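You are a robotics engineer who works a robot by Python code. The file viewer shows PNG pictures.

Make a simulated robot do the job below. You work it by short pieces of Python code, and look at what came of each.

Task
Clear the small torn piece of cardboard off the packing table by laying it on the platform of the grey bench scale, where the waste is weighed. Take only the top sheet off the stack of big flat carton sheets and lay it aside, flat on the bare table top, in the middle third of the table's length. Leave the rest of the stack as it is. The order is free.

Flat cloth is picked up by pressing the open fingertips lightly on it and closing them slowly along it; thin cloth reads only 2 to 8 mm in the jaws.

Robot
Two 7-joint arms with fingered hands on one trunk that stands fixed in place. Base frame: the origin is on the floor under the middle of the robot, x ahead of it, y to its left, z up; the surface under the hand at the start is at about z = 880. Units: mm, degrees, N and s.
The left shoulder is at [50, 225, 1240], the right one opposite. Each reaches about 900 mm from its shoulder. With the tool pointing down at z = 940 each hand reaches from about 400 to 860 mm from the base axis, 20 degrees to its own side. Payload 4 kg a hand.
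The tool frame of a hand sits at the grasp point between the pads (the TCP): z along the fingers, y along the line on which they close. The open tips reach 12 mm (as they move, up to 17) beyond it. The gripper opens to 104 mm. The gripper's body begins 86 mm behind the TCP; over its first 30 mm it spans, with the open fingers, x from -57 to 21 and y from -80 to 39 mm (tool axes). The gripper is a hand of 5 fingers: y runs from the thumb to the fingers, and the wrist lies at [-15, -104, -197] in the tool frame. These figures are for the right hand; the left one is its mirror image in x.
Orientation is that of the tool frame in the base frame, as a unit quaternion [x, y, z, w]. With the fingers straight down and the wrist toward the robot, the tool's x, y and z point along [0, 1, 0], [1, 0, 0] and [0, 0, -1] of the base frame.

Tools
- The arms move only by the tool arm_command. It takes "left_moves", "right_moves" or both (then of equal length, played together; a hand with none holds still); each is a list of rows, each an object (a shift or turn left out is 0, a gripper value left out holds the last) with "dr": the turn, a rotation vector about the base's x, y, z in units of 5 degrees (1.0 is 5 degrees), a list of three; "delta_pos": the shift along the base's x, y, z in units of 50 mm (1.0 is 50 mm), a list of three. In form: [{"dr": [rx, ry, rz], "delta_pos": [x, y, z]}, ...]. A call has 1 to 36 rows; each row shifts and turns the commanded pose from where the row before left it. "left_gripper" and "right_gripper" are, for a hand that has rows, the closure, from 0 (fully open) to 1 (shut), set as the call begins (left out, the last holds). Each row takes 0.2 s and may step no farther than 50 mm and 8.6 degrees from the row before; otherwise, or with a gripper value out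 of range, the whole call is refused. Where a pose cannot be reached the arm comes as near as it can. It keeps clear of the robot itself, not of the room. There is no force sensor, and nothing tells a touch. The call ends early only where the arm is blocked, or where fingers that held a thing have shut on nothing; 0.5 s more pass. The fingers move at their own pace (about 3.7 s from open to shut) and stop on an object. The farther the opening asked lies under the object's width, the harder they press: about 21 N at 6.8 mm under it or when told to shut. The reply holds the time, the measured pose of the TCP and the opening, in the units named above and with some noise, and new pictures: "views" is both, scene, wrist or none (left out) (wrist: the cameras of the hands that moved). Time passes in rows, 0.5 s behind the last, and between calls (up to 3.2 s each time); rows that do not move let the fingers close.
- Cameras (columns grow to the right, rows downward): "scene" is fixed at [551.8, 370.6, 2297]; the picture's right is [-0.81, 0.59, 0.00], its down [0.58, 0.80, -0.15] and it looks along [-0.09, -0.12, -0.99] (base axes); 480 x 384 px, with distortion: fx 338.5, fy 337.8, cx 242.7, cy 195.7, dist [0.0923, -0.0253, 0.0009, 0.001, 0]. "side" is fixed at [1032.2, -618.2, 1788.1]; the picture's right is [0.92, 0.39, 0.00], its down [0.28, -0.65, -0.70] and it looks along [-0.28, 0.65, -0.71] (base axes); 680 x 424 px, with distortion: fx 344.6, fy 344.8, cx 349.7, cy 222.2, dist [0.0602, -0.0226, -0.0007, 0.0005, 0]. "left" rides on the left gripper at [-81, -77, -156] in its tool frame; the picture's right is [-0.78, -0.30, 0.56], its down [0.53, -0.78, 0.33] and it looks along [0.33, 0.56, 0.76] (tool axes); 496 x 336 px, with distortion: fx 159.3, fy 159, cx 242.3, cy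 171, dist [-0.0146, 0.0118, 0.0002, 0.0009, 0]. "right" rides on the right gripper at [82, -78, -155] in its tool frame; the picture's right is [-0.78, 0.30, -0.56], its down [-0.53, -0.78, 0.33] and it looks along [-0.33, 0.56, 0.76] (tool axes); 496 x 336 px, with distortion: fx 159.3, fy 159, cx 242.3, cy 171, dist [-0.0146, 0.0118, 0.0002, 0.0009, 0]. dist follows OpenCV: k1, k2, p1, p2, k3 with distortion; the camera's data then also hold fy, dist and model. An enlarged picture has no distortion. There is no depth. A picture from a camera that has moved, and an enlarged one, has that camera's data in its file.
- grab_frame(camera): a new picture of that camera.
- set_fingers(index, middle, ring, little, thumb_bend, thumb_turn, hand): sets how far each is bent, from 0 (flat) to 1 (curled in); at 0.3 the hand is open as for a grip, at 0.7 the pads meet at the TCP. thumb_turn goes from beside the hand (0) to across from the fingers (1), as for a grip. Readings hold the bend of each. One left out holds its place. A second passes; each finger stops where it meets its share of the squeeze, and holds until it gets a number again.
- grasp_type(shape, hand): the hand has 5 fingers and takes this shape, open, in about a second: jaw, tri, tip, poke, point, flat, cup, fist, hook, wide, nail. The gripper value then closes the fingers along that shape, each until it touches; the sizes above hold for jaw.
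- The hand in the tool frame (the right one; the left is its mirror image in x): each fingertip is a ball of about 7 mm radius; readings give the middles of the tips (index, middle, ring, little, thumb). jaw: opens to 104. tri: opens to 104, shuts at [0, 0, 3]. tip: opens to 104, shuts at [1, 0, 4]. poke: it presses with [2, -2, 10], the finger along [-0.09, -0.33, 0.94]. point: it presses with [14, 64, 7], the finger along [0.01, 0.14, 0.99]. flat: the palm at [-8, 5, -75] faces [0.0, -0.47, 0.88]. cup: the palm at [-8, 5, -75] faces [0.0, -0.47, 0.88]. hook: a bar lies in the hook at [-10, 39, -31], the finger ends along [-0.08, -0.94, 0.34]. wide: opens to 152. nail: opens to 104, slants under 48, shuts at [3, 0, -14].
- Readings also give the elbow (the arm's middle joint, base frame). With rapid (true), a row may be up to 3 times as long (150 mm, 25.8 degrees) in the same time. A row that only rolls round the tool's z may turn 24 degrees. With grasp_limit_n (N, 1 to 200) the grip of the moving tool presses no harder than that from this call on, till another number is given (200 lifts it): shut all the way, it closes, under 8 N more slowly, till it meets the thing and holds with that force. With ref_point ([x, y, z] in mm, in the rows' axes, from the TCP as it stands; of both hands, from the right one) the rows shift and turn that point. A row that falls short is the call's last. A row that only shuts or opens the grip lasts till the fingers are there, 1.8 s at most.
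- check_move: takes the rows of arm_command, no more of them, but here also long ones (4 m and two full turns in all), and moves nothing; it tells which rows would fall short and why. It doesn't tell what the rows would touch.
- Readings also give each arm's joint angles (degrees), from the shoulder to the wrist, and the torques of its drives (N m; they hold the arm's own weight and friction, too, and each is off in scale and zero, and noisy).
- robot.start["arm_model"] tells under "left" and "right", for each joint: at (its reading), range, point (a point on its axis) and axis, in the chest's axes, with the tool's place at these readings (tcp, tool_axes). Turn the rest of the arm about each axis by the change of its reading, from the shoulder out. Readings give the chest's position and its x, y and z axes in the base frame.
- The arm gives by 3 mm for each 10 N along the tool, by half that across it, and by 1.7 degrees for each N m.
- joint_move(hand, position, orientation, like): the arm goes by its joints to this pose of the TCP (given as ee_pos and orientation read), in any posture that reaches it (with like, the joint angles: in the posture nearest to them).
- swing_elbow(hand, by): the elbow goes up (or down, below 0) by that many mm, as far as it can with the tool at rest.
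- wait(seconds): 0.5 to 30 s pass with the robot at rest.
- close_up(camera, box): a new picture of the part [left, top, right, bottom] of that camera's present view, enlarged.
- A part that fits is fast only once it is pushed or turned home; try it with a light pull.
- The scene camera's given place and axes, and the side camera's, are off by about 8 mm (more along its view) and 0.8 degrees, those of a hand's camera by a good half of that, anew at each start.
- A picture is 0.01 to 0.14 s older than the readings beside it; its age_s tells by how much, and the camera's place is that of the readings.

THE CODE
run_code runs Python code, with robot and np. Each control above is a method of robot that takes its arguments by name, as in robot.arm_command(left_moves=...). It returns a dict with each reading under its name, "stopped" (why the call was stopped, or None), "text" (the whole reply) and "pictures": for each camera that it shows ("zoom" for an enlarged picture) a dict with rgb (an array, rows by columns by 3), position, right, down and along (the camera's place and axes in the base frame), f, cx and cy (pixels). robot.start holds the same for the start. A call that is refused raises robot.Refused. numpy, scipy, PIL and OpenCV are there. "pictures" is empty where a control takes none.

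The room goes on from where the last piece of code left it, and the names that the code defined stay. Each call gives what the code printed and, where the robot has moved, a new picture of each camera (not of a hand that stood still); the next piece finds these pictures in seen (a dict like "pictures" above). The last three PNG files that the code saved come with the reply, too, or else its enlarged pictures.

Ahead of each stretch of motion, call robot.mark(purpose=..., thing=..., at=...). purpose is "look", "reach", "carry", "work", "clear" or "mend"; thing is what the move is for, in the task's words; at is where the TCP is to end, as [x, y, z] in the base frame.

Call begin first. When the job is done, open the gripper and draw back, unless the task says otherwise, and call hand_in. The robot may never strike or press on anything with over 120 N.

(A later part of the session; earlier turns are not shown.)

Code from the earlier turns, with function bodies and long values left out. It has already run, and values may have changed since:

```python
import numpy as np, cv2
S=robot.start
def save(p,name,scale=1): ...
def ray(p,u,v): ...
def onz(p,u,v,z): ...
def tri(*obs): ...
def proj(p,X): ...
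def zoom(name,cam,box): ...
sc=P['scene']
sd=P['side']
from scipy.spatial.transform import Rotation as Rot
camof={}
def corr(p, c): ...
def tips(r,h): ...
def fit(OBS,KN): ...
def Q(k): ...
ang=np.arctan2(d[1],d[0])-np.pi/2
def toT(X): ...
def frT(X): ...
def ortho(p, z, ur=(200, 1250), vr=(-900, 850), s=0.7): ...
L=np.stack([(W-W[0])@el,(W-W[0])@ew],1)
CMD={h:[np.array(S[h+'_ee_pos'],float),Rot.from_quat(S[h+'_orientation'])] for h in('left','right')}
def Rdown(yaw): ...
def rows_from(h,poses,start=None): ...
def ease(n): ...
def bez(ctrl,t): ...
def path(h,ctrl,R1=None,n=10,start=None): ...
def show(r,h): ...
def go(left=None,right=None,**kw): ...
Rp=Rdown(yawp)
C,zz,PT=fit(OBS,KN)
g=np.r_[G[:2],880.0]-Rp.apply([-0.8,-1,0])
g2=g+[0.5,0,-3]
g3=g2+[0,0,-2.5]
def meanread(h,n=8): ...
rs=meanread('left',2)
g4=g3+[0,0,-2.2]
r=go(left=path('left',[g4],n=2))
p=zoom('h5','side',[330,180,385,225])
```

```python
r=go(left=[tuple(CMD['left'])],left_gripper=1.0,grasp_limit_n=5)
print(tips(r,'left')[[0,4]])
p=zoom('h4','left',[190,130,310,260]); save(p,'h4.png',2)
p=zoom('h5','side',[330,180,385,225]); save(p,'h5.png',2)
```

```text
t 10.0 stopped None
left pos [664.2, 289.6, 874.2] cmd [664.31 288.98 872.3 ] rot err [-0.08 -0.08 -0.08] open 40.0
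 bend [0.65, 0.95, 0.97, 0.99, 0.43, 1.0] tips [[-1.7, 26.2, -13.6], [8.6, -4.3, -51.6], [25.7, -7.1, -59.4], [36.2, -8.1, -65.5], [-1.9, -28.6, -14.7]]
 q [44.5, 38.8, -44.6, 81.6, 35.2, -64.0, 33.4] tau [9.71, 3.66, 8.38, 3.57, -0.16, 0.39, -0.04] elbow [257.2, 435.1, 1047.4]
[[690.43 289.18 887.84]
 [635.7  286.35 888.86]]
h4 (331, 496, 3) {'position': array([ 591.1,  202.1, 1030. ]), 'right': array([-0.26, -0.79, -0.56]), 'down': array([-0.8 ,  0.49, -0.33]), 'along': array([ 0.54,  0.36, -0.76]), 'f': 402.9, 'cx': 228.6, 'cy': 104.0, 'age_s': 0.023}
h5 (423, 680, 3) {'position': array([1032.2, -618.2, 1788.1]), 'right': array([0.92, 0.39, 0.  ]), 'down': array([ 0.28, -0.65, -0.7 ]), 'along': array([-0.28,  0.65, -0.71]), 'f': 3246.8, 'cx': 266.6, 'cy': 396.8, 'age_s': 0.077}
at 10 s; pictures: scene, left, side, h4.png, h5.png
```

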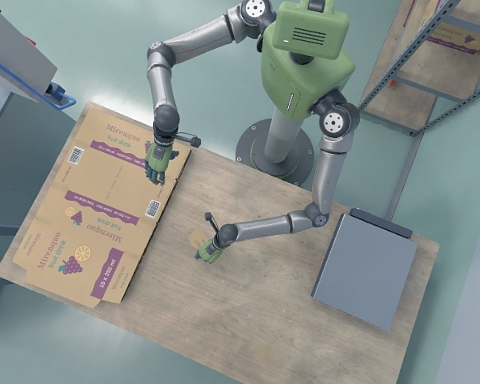

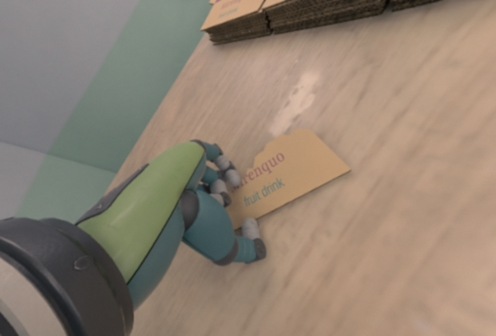

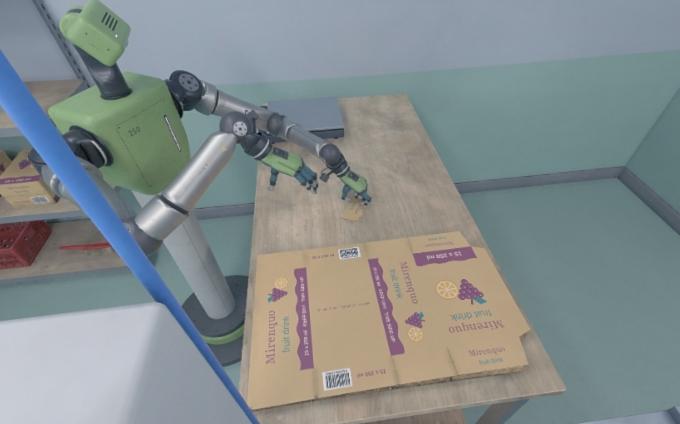

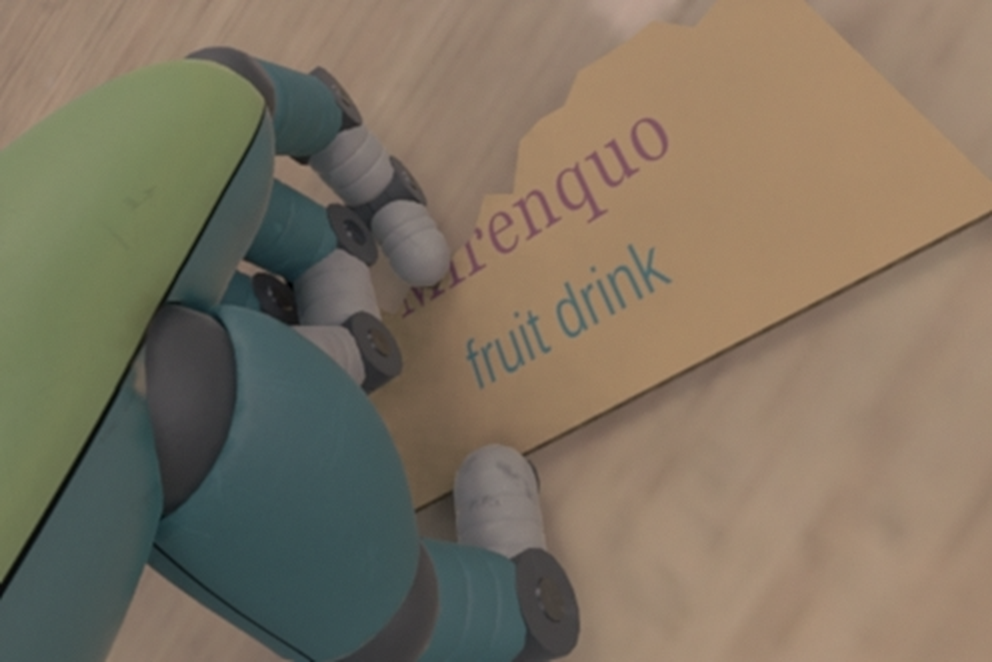

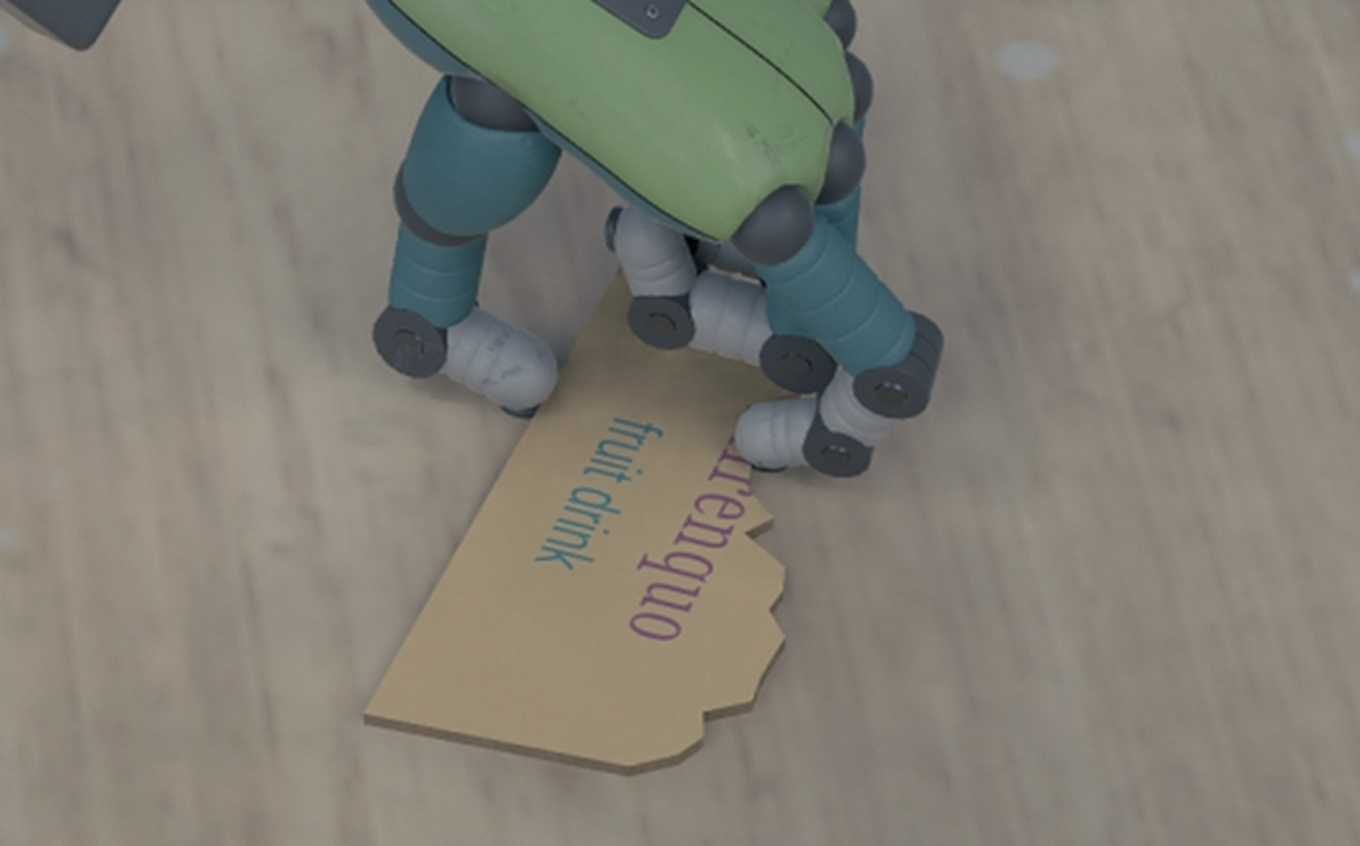

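```python
KC=np.mean([PT[k] for k in('k1','k2','k3','k4')],0); Rk=Rdown(50)
place=np.r_[KC[:2],874.5+67.8]+Rk.apply([23,0,0])-frT([10,15,0])
print(KC,place)
robot.mark(purpose='carry',thing='small torn piece of cardboard',at=[float(a) for a in place])
p0=CMD['left'][0]
r=go(left=[(p0+[0,0,d],Rp) for d in (5,13,21,29,37,45)])
p=zoom('h4','left',[180,110,360,270]); save(p,'h4.png',2)
p=zoom('h5','side',[325,165,395,225]); save(p,'h5.png',2)
```

```text
[216.31 718.64 945.92] [197.73 715.42 942.3 ]
t 11.7 stopped None
left pos [662.6, 289.5, 917.9] cmd [664.31 288.98 917.3 ] rot err [-0.    0.16 -0.08] open 39.0
 bend [0.65, 1.0, 1.0, 1.0, 0.44, 1.0] tips [[-1.9, 26.6, -12.8], [8.7, -3.1, -57.2], [25.2, -5.2, -63.2], [37.1, -5.8, -70.3], [-1.1, -27.5, -15.1]]
 q [47.4, 40.1, -43.2, 85.0, 37.4, -69.5, 33.0] tau [11.57, 3.89, 10.28, 3.82, -0.3, 0.74, -0.02] elbow [262.3, 442.4, 1062.7]
h4 (331, 496, 3) {'position': array([ 589.9,  203.6, 1074.9]), 'right': array([-0.26, -0.79, -0.55]), 'down': array([-0.8 ,  0.49, -0.33]), 'along': array([ 0.54,  0.36, -0.76]), 'f': 327.0, 'cx': 191.1, 'cy': 126.0, 'age_s': 0.038}
h5 (423, 680, 3) {'position': array([1032.2, -618.2, 1788.1]), 'right': array([0.92, 0.39, 0.  ]), 'down': array([ 0.28, -0.65, -0.7 ]), 'along': array([-0.28,  0.65, -0.71]), 'f': 2438.5, 'cx': 267.0, 'cy': 403.4, 'age_s': 0.126}
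at 12 s; pictures: scene, left, side, h4.png, h5.png
```

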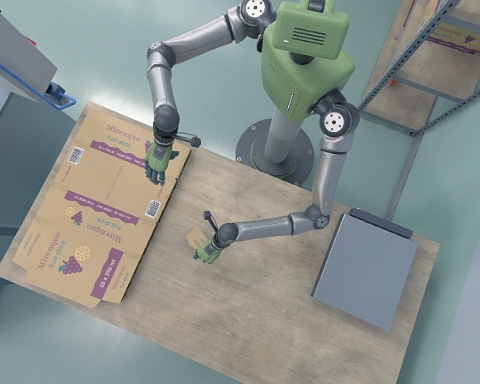

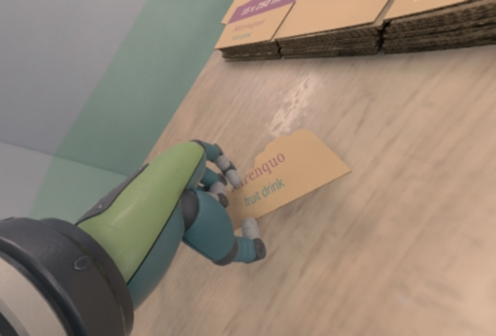

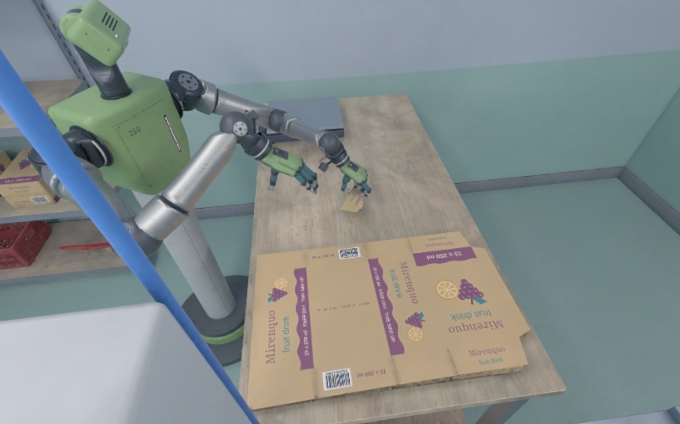

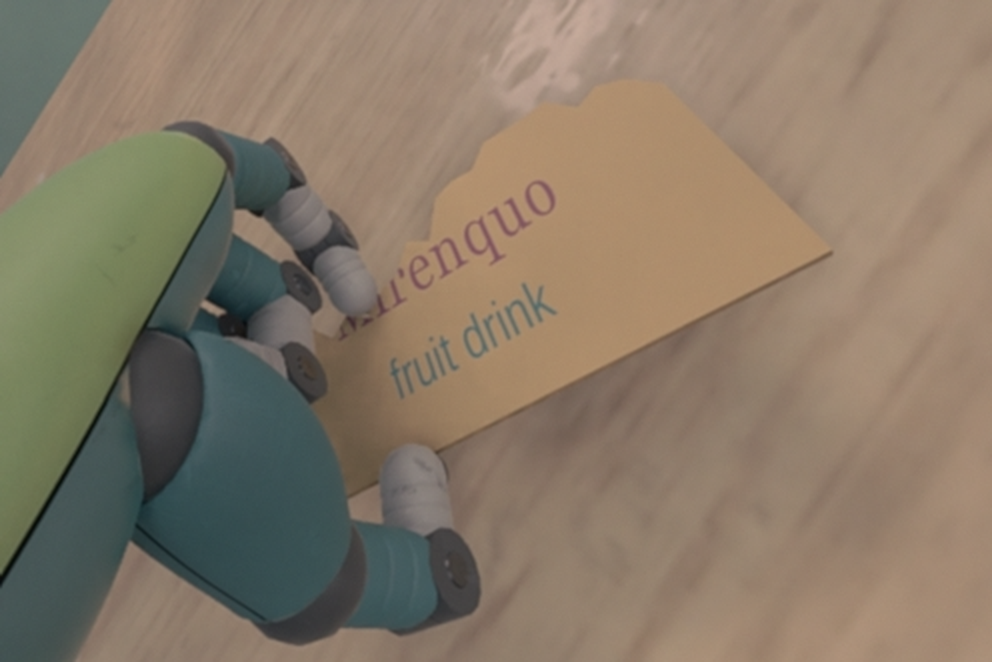

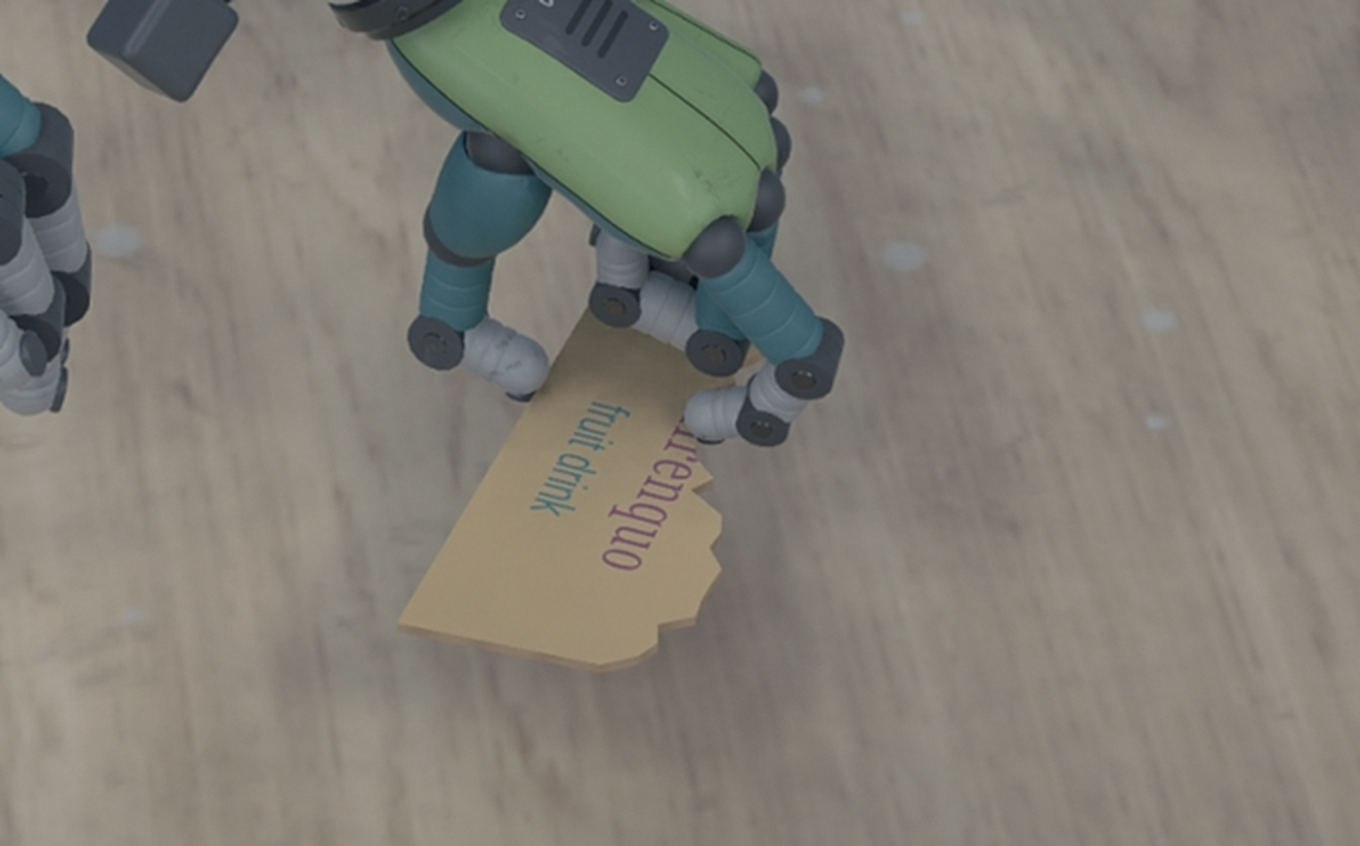

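```python
p0=CMD['left'][0]
ps=path('left',[p0+[-30,40,130],np.r_[place[:2],1070],place+[0,0,6]],Rk,n=24)
print(np.array([toT(a) for a,b in ps]))
rows=rows_from('left',ps); print(max(np.linalg.norm(a['delta_pos']) for a in rows))
c=robot.check_move(left_moves=rows)['text']; print(c)
if 'every row is in reach' in c:
    r=go(left=ps)
    p=zoom('h5','side',[265,85,345,145]); save(p,'h5.png',2)
```

```text
[[ 718.22  -85.22  926.24]
 [ 716.71  -77.97  936.53]
 [ 714.05  -66.94  947.76]
 [ 709.99  -51.46  959.52]
 [ 704.35  -31.08  971.37]
 [ 697.04   -5.59  982.93]
 [ 688.05   24.94  993.8 ]
 [ 677.5    60.14 1003.63]
 [ 665.57   99.36 1012.12]
 [ 652.55  141.71 1019.01]
 [ 638.77  186.13 1024.08]
 [ 624.62  231.41 1027.19]
 [ 610.51  276.29 1028.26]
 [ 596.86  319.52 1027.27]
 [ 584.05  359.92 1024.28]
 [ 572.41  396.5  1019.41]
 [ 562.21  428.46 1012.87]
 [ 553.64  455.27 1004.9 ]
 [ 546.77  476.7   995.83]
 [ 541.6   492.8   986.04]
 [ 538.02  503.96  975.93]
 [ 535.81  510.8   965.96]
 [ 534.73  514.18  956.59]
 [ 534.44  515.07  948.3 ]]
0.9508643796802805
every row is in reach
left fingertips at the last pose, as now bent (base frame): [[215.0, 735.0, 962.0], [188.0, 720.0, 1006.0], [174.0, 728.0, 1013.0], [165.0, 735.0, 1019.0], [179.0, 694.0, 964.0]]
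t 13.6 stopped stopped in row 8 (left hand): the held thing left the tool; the commanded pose is now the measured one
left pos [567.1, 383.2, 998.1] cmd [197.73 715.42 948.3 ] rot err [ -0.12  -0.33 -34.63] open 20.6
 bend [0.73, 0.93, 0.95, 0.96, 0.5, 1.0] tips [[-2.7, 15.2, -14.3], [8.9, -4.1, -48.6], [24.5, -6.7, -54.8], [36.2, -7.8, -62.3], [-2.6, -18.3, -14.5]]
 q [40.1, 60.7, -33.5, 106.8, 44.6, -79.6, 46.2] tau [8.16, 6.34, 10.9, 2.47, -0.41, 0.61, -0.04] elbow [179.2, 527.4, 1112.0]
h5 (423, 680, 3) {'position': array([1032.2, -618.2, 1788.1]), 'right': array([0.92, 0.39, 0.  ]), 'down': array([ 0.28, -0.65, -0.7 ]), 'along': array([-0.28,  0.65, -0.71]), 'f': 2465.8, 'cx': 657.9, 'cy': 971.6, 'age_s': 0.114}
at 14 s; pictures: scene, left, side, h5.png
```

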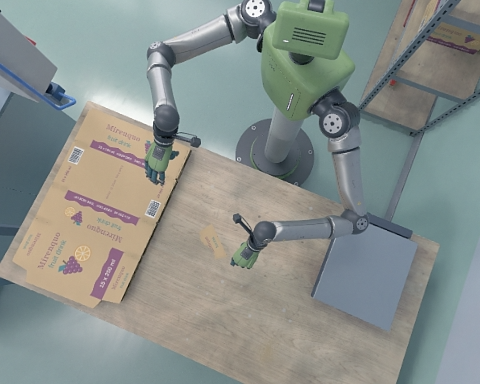

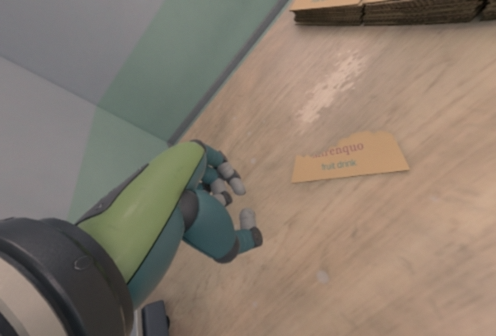

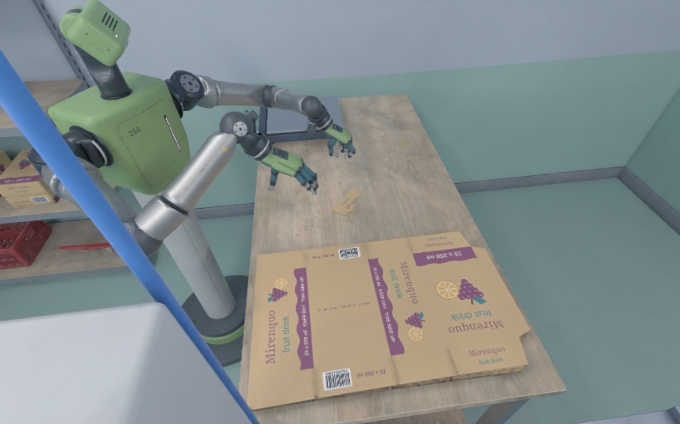

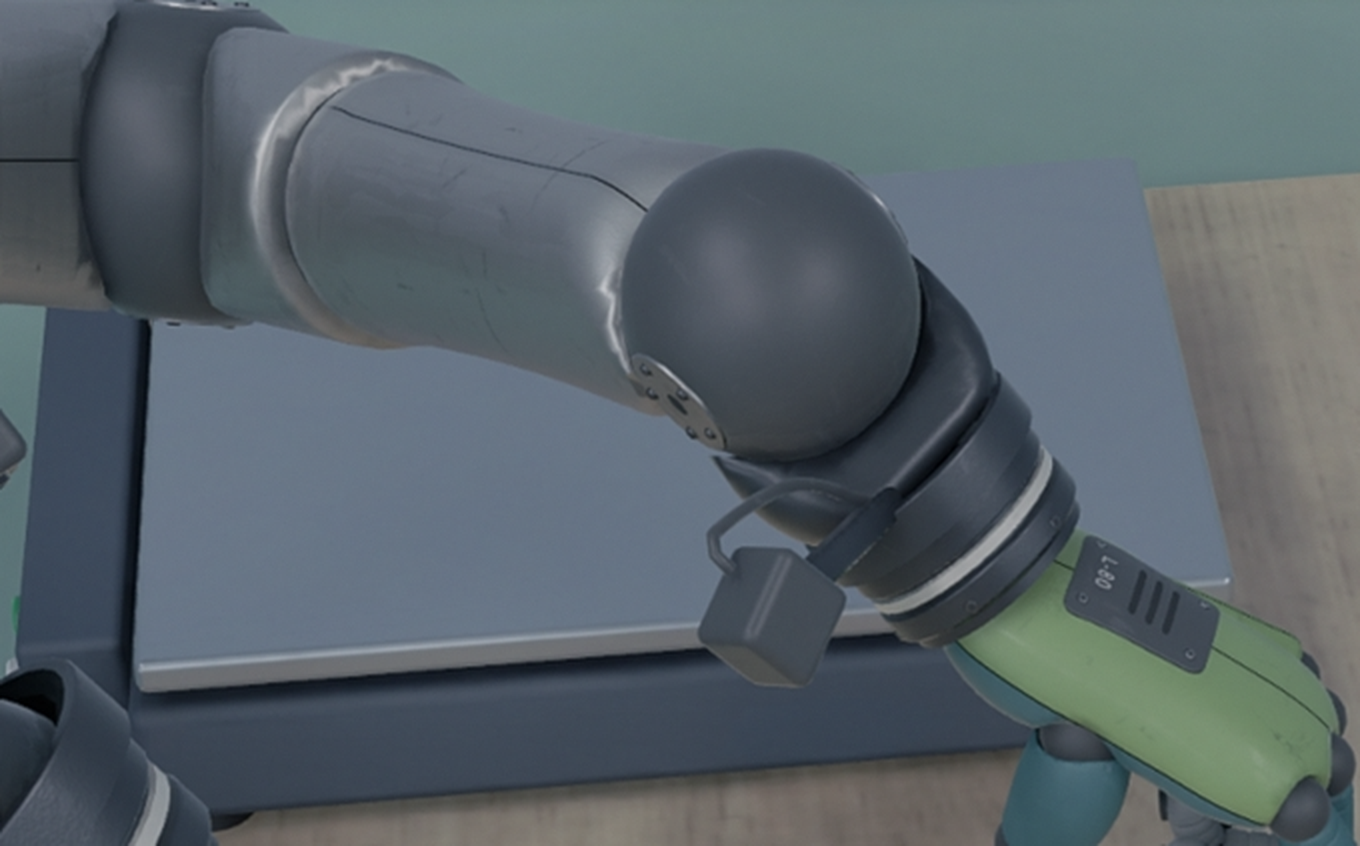

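```python
CMD['left']=[np.array(r['left_ee_pos'],float),Rot.from_quat(r['left_orientation'])]
p=zoom('n1','side',[318,135,366,165]); save(p,'n1.png',2)
p=zoom('n2','right',[10,10,110,90]); save(p,'n2.png',2)
p=zoom('n3','left',[280,110,420,200]); save(p,'n3.png',2); camof['n3']='left'
```

```text
n1 (423, 680, 3) {'position': array([1032.2, -618.2, 1788.1]), 'right': array([0.92, 0.39, 0.  ]), 'down': array([ 0.28, -0.65, -0.7 ]), 'along': array([-0.28,  0.65, -0.71]), 'f': 4897.3, 'cx': 449.3, 'cy': 1233.6, 'age_s': 0.073}
n2 (331, 496, 3) {'position': array([ 484.4,   38.6, 1318.8]), 'right': array([ 0.61, -0.56,  0.56]), 'down': array([-0.46, -0.82, -0.33]), 'along': array([ 0.65, -0.05, -0.76]), 'f': 650.0, 'cx': 979.6, 'cy': 653.8, 'age_s': 0.028}
n3 (331, 496, 3) {'position': array([ 512. ,  285.9, 1156. ]), 'right': array([-0.08, -0.83, -0.55]), 'down': array([-0.89,  0.31, -0.34]), 'along': array([ 0.45,  0.47, -0.76]), 'f': 566.7, 'cx': -134.2, 'cy': 222.5, 'age_s': 0.019}
at 14 s; pictures: n1.png, n2.png, n3.png
```

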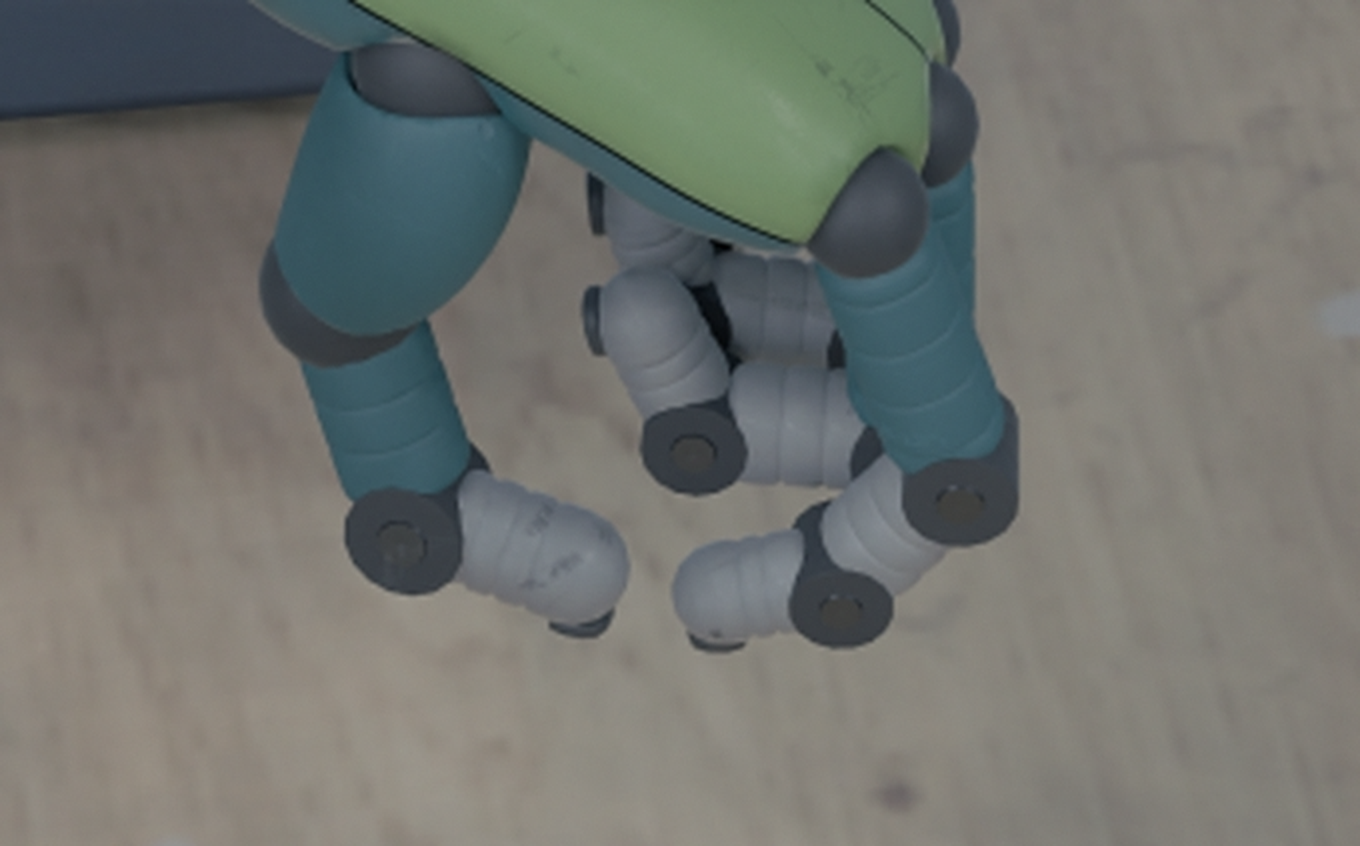

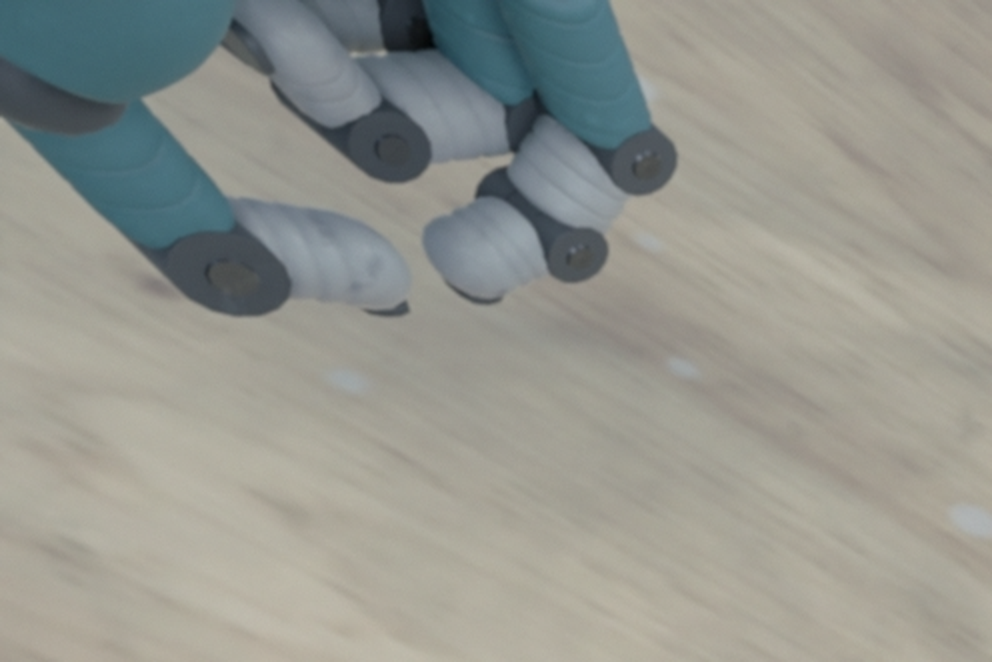

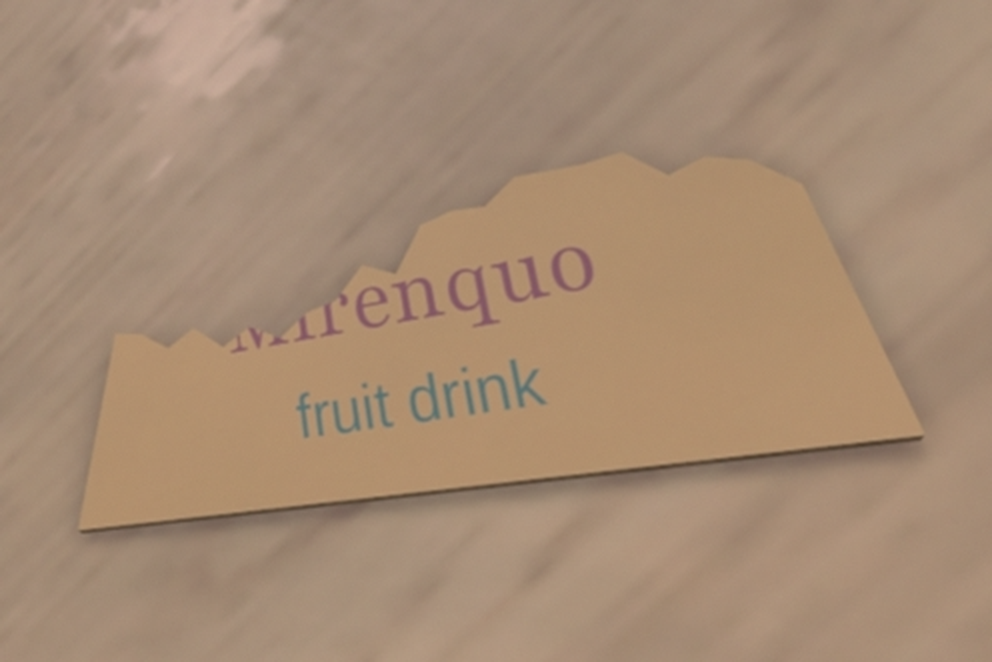

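```python
def pose_piece(obs,z=882.5):
    # obs: list of (index in outline, picture, u, v)
    X=np.array([onz(p,u,v,z)[:2] for i,p,u,v in obs]); Lm=np.array([[L[i][1],L[i][0]] for i,p,u,v in obs])
    a=Lm-Lm.mean(0); b=X-X.mean(0)
    th=np.arctan2((a[:,0]*b[:,1]-a[:,1]*b[:,0]).sum(),(a*b).sum()); R2=np.array([[np.cos(th),-np.sin(th)],[np.sin(th),np.cos(th)]])
    o=X.mean(0)-R2@Lm.mean(0); print('res',np.linalg.norm(Lm@R2.T+o-X,axis=1))
    f=lambda l,w: np.r_[o+R2@[w,l],z]
    print('yaw T',np.degrees(th-ang),'com T',toT(f(67.8,28.5)),'A',toT(f(0,0)),'B',toT(f(149.5,0)))
    return f,np.degrees(th-ang)
fp,yp=pose_piece([(0,Q('n3'),461,216.5),(1,Q('n3'),39.5,264),(2,Q('n3'),57,166),(14,Q('n3'),258,88),(15,Q('n3'),311,76)])
# table's near edge
for k,u,v in [('z6',365,104),('z6',479,150),('z15',66,0),('z15',44,260),('z15',32,422),('z7',0,314),('z7',100,327)]: print(k,toT(onz(Q(k),u,v,879.5)))
print('shelf',[onz(corr(sc,C['scene']),u/3,v/3,0) for u,v in [(1075,325),(1235,405)]],[onz(corr(sd,C['side']),u/2,v/2,0) for u,v in [(300,540)]])
def FK(h,q):
    m=S['arm_model'][h]; P_=np.array(m['point']+[m['tcp']],float); A=np.array(m['axis'],float); T=np.array(m['tool_axes'],float)
    for i in range(7):
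        R=Rot.from_rotvec(A[i]/np.linalg.norm(A[i])*np.radians(q[i]-m['at'][i]))
        P_[i+1:]=R.apply(P_[i+1:]-P_[i])+P_[i]
        if i<6: A[i+1:]=R.apply(A[i+1:])
        T=R.apply(T)
    return P_+[0,0,1240],A,Rot.from_matrix(T.T)
angd=np.degrees(ang)
def RH(yawT,phi,roll=0):
    # phi: tool z below the horizontal (90 = straight down); roll about the heading
    R=Rdown(yawT+angd); hd=R.apply([0,1,0])
    return Rot.from_rotvec(hd*np.radians(roll))*Rot.from_rotvec(R.apply([1,0,0])*np.radians(phi-90))*R
print(toT(RH(0,30).apply([0,0,1])),toT(RH(0,30).apply([0,1,0])))
ft=np.array([2.5,58.5,3.8])
for roll in (-4,0,4): print(roll,RH(0,92,roll).apply(S['left_fingertips'])[:,2])
def tipose(uvz,R,ft=ft): return (frT(uvz)-R.apply(ft),R)
com=toT(fp(67.8,28.5))
for ve in (-120,-60,0):
    ps=[tipose([com[0],com[1],889],RH(yp,92,4)),tipose([550,(com[1]+ve)/2,889],RH(-27,92,4)),tipose([415,ve,889],RH(-38,92,4)),tipose([346,ve,889],RH(-43,65,4)),(frT([319,ve-25,882]),RH(-43,30)),(frT([319,ve-25,960]),RH(-43,35))]
    print(ve,robot.check_move(left_moves=rows_from('left',ps))['text'])
```

```text
res [0.41 0.56 1.12 0.27 0.05]
yaw T -40.949803195821275 com T [684.79 -84.68 882.5 ] A [ 618.83 -117.21  882.5 ] B [716.81  -4.29 882.5 ]
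z6 [ 334.52 -292.6   879.5 ]
z6 [ 333.93 -203.26  879.5 ]
z15 [ 332.21 -108.79  879.5 ]
z15 [ 332.11 -355.2   879.5 ]
z15 [ 333.1  -478.35  879.5 ]
z7 [ 331.73 -262.28  879.5 ]
z7 [ 332.64 -324.17  879.5 ]
shelf [array([-689.09,   71.59,    0.  ]), array([-853.66,  440.72,    0.  ])] [array([-657.43,   99.29,    0.  ])]
[ 0.87 -0.   -0.5 ] [ 0.5  -0.    0.87]
-4 [-4.61 -7.38 -4.34 13.66  0.03]
0 [-5.04 -6.65 -2.39 16.68  0.05]
4 [-5.44 -5.88 -0.42 19.63  0.06]
-120 left hand would fall short: row 4, 5, 6 (row 4: the arm would meet the robot's body; short by 21.0 mm and 9.0 degrees; another posture of the arm reaches the last pose)
left fingertips at the last pose, as now bent (base frame): [[339.0, 36.0, 973.0], [309.0, 56.0, 985.0], [305.0, 74.0, 987.0], [301.0, 86.0, 990.0], [328.0, 41.0, 960.0]]
-60 left hand would fall short: row 3, 4, 5, 6 (row 3: joint 4 at its end (1 is at the shoulder); short by 20.0 mm and 2.0 degrees; another posture of the arm reaches the last pose)
left fingertips at the last pose, as now bent (base frame): [[309.0, 88.0, 973.0], [279.0, 108.0, 985.0], [274.0, 125.0, 987.0], [270.0, 137.0, 990.0], [297.0, 92.0, 960.0]]
0 left hand would fall short: row 3, 4, 5, 6 (row 3: joint 4 at its end (1 is at the shoulder); short by 54.0 mm and 5.0 degrees; another posture of the arm reaches the last pose)
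left fingertips at the last pose, as now bent (base frame): [[278.0, 140.0, 973.0], [248.0, 159.0, 985.0], [243.0, 177.0, 987.0], [240.0, 189.0, 990.0], [267.0, 144.0, 960.0]]
at 14 s; pictures: scene, left, side
```

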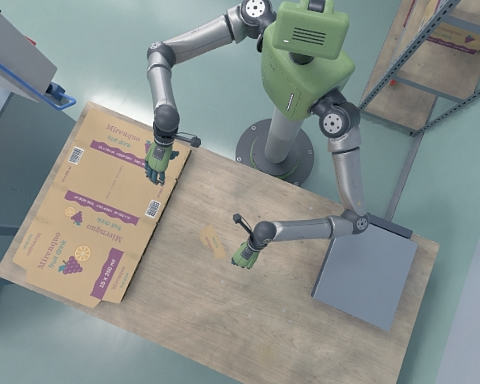

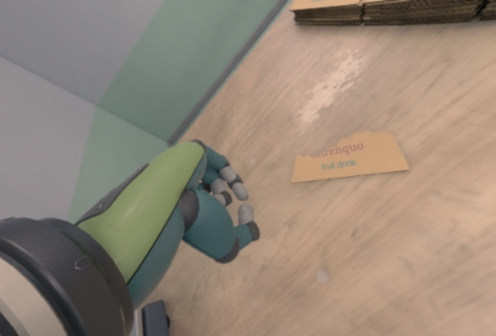

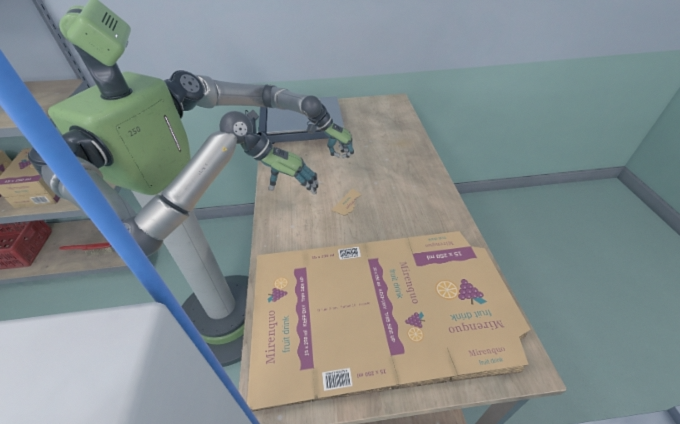

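```python
def chk(h,ps,start=None):
    t=robot.check_move(**{h+'_moves':rows_from(h,ps,start)})['text']; return t.split('\n')[0]
for ve in (-200,-160,-120,-80,-40):
  for y1 in (-43,-55,-68):
    ps=[tipose([com[0],com[1],889],RH(y1+12,92,4)),tipose([550,(com[1]+ve)/2,889],RH(y1+6,92,4)),tipose([324+118*np.cos(np.radians(y1)),ve,889],RH(y1,92,4)),tipose([346,ve,889],RH(y1,75,4)),(frT([319,ve-15,882]),RH(y1,30)),(frT([319,ve-15,960]),RH(y1,35))]
    print(ve,y1,chk('left',ps))
```

```text
-200 -43 every row is in reach
-200 -55 every row is in reach
-200 -68 every row is in reach
-160 -43 left hand would fall short: row 5, 6 (row 5: the arm would meet the robot's body; short by 50.0 mm and 41.0 degrees; another posture of the arm reaches the last pose)
-160 -55 every row is in reach
-160 -68 every row is in reach
-120 -43 left hand would fall short: row 4, 5, 6 (row 4: joint 4 at its end (1 is at the shoulder); short by 33.0 mm and 9.0 degrees; another posture of the arm reaches the last pose)
-120 -55 left hand would fall short: row 4, 5 (row 4: joint 4 at its end (1 is at the shoulder); short by 38.0 mm and 13.0 degrees; another posture of the arm reaches the last pose)
-120 -68 left hand would fall short: row 4, 5 (row 4: joint 4 at its end (1 is at the shoulder); short by 24.0 mm and 15.0 degrees; another posture of the arm reaches the last pose)
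-80 -43 left hand would fall short: row 3, 4, 5, 6 (row 3: joint 4 at its end (1 is at the shoulder); short by 9.0 mm and 0.0 degrees; no clear posture reaches the last pose from here; it does with the tool turned by [8.0, -2.0, 12.0] degrees about the base axes)
-80 -55 left hand would fall short: row 3, 4, 5, 6 (row 3: joint 4 at its end (1 is at the shoulder); short by 23.0 mm and 1.0 degrees; another posture of the arm reaches the last pose)
-80 -68 left hand would fall short: row 3, 4, 5 (row 3: joint 4 at its end (1 is at the shoulder); short by 27.0 mm and 1.0 degrees; another posture of the arm reaches the last pose)
-40 -43 left hand would fall short: row 3, 4, 5, 6 (row 3: joint 4 at its end (1 is at the shoulder); short by 36.0 mm and 1.0 degrees; another posture of the arm reaches the last pose)
-40 -55 left hand would fall short: row 3, 4, 5, 6 (row 3: joint 4 at its end (1 is at the shoulder); short by 45.0 mm and 2.0 degrees; another posture of the arm reaches the last pose)
-40 -68 left hand would fall short: row 3, 4, 5 (row 3: joint 4 at its end (1 is at the shoulder); short by 45.0 mm and 1.0 degrees; another posture of the arm reaches the last pose)
at 14 s; pictures: scene, side
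```

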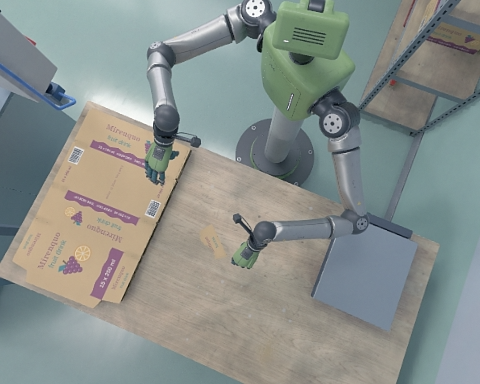

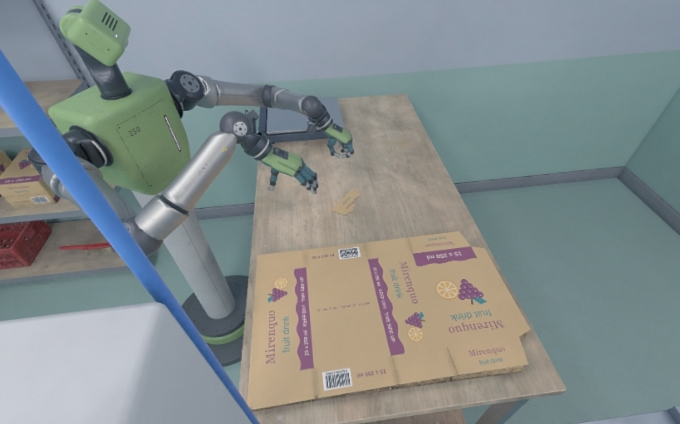

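```python
Rd=RH(-47,92,4)
pr=tipose([com[0],com[1],887.2],Rd)
robot.mark(purpose='mend',thing='small torn piece of cardboard',at=[float(a) for a in pr[0]])
ps=path('left',[pr[0]+[0,0,70],pr[0]+[0,0,12],pr[0]],Rd,n=12)
# finish the turn before touching
R0=CMD['left'][1]; rv=(Rd*R0.inv()).as_rotvec()
ps=[(p,Rot.from_rotvec(rv*min(1,t/0.8))*R0) for (p,_),t in zip(ps,ease(12))]
def dragpath(n=20,ue=344,ve=-200):
    out=[]
    for t in ease(n):
        u=com[0]+(ue-com[0])*t; v=com[1]+(ve-com[1])*t
        phi=92-12*np.clip((400-u)/(400-ue),0,1)
        out.append(tipose([u,v,887.2],RH(-47-3*t,phi,4)))
    return out
c=chk('left',ps+dragpath()+[(frT([319,-226,882]),RH(-48,30))]); print(c)
if c.startswith('every'):
    r=robot.grasp_type(shape='jaw',hand='left')
    r=go(left=ps); print(toT(tips(r,'left')))
    p=zoom('h4','left',[170,100,350,260]); save(p,'h4.png',2)
```

```text
every row is in reach
t 17.9 stopped None
left pos [573.7, 290.1, 895.4] cmd [575.72 289.46 892.85] rot err [-0.07 -0.27 -0.04] open 96.1
 bend [0.31, 0.3, 0.3, 0.3, 0.33, 0.97] tips [[-5.9, 58.0, 2.1], [10.6, 58.8, 2.5], [26.7, 59.5, -1.0], [42.4, 57.2, -19.1], [0.1, -59.4, 2.0]]
 q [37.6, 51.8, -43.2, 101.0, 46.0, -64.1, 19.9] tau [7.48, 5.82, 9.41, 2.95, -0.28, 0.44, 0.03] elbow [197.8, 490.0, 1070.3]
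[[676.85 -88.62 891.15]
 [689.45 -77.95 891.88]
 [701.57 -67.76 896.48]
 [710.9  -56.66 915.69]
 [601.04   1.14 895.2 ]]
h4 (331, 496, 3) {'position': array([ 478.2,  221.9, 1047.2]), 'right': array([-0.51, -0.62, -0.6 ]), 'down': array([-0.6 ,  0.75, -0.27]), 'along': array([ 0.62,  0.22, -0.75]), 'f': 326.9, 'cx': 211.8, 'cy': 146.6, 'age_s': 0.028}
at 18 s; pictures: scene, left, side, h4.png
```

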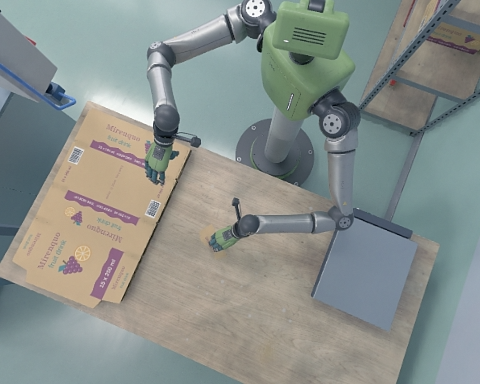

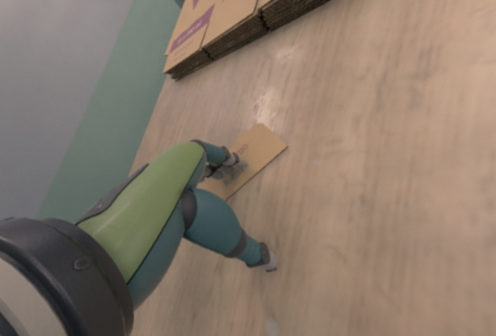

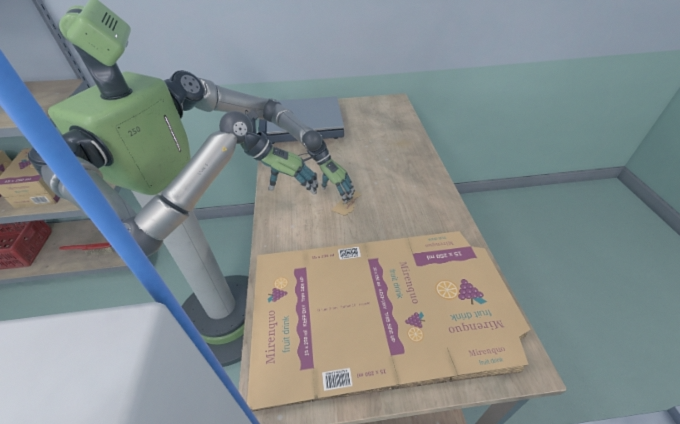

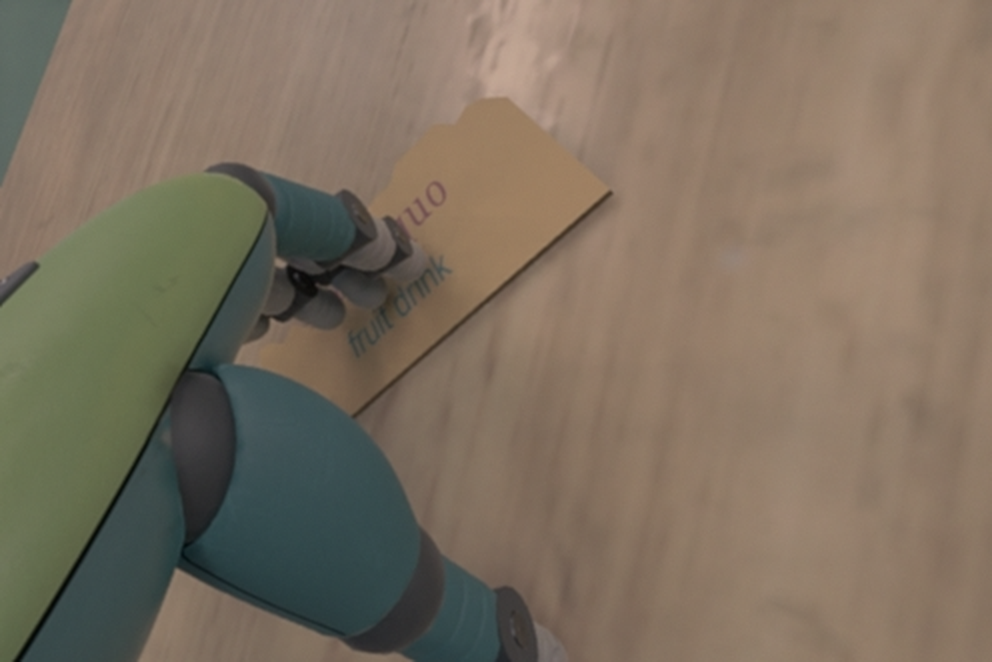

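```python
dp=dragpath()
robot.mark(purpose='mend',thing='small torn piece of cardboard',at=[float(a) for a in dp[-1][0]])
r=go(left=dp[:5]); print(toT(tips(r,'left')))
p=zoom('h4','left',[170,100,350,260]); save(p,'h4.png',2)
```

```text
t 19.6 stopped None
left pos [526.5, 235.1, 894.4] cmd [528.22 234.66 892.85] rot err [ 0.02 -0.18 -0.  ] open 96.5
 bend [0.31, 0.31, 0.3, 0.3, 0.33, 0.97] tips [[-5.9, 58.0, 2.1], [10.4, 58.0, 4.0], [26.7, 59.5, -1.0], [42.4, 57.2, -19.1], [0.1, -59.4, 2.0]]
 q [34.1, 50.7, -44.7, 112.4, 38.9, -69.7, 29.4] tau [8.2, 4.77, 10.13, 3.43, -0.34, 0.76, -0.02] elbow [192.7, 489.5, 1055.7]
[[ 607.75 -112.26  890.03]
 [ 619.82 -101.16  889.3 ]
 [ 632.69  -91.66  895.39]
 [ 642.14  -80.7   914.62]
 [ 532.85  -21.77  894.31]]
h4 (331, 496, 3) {'position': array([ 432.6,  167.6, 1046.3]), 'right': array([-0.52, -0.61, -0.6 ]), 'down': array([-0.59,  0.76, -0.27]), 'along': array([ 0.62,  0.22, -0.75]), 'f': 326.9, 'cx': 211.8, 'cy': 146.6, 'age_s': 0.013}
at 20 s; pictures: scene, left, side, h4.png
```

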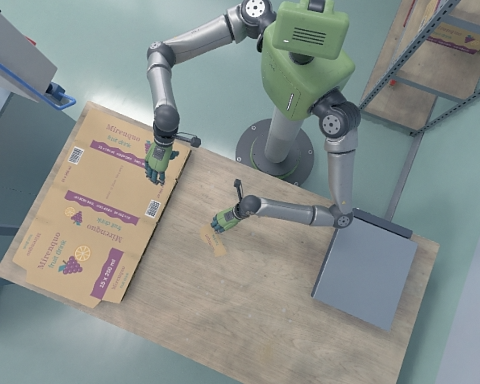

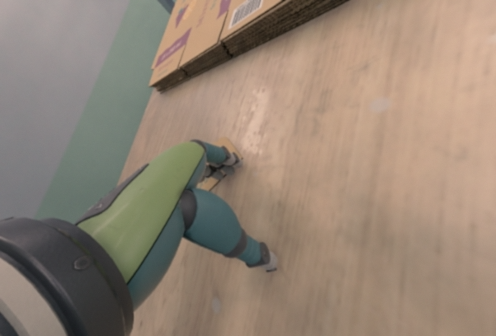

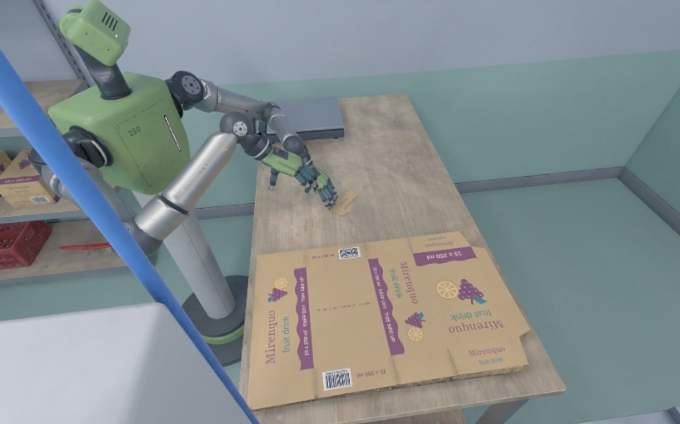

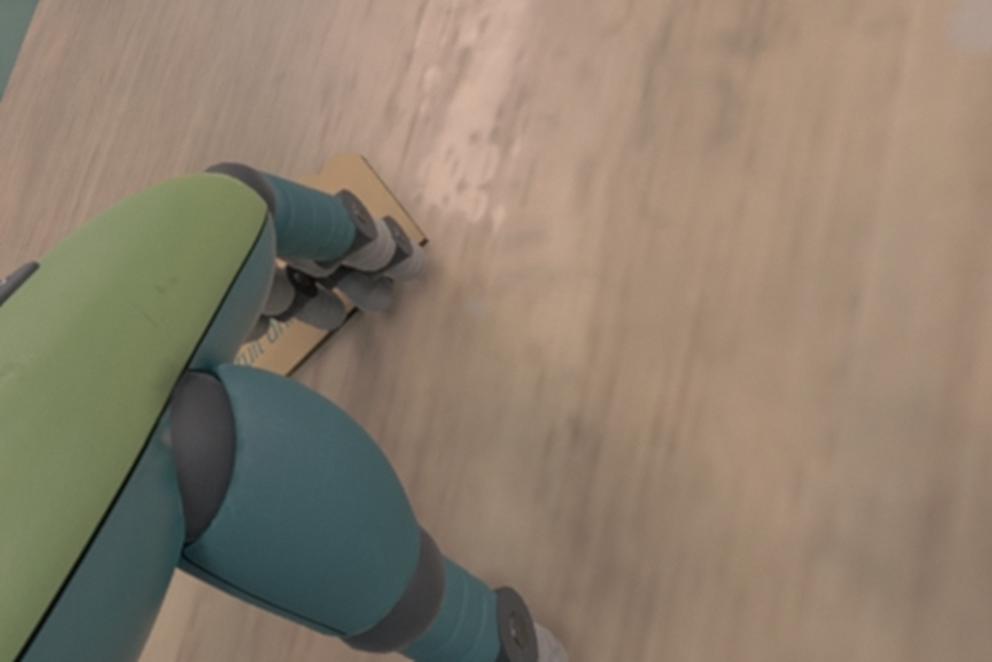

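```python
p=zoom('n1','side',[315,185,365,220]); save(p,'n1.png',2); camof['n1']='side'
p=zoom('n2','right',[90,100,180,170]); save(p,'n2.png',2); camof['n2']='right'
p=zoom('n3','left',[212,140,262,180]); save(p,'n3.png',2)
```

```text
n1 (423, 680, 3) {'position': array([1032.2, -618.2, 1788.1]), 'right': array([0.92, 0.39, 0.  ]), 'down': array([ 0.28, -0.65, -0.7 ]), 'along': array([-0.28,  0.65, -0.71]), 'f': 4177.8, 'cx': 457.3, 'cy': 450.4, 'age_s': 0.127}
n2 (331, 496, 3) {'position': array([ 484.3,   38.6, 1318.8]), 'right': array([ 0.61, -0.56,  0.56]), 'down': array([-0.46, -0.82, -0.33]), 'along': array([ 0.65, -0.05, -0.76]), 'f': 746.2, 'cx': 753.2, 'cy': 335.3, 'age_s': 0.015}
n3 (331, 496, 3) {'position': array([ 432.8,  167.6, 1046.6]), 'right': array([-0.52, -0.61, -0.6 ]), 'down': array([-0.59,  0.76, -0.27]), 'along': array([ 0.62,  0.22, -0.75]), 'f': 1313.6, 'cx': 291.6, 'cy': 256.1, 'age_s': 0.04}
at 20 s; pictures: n1.png, n2.png, n3.png
```

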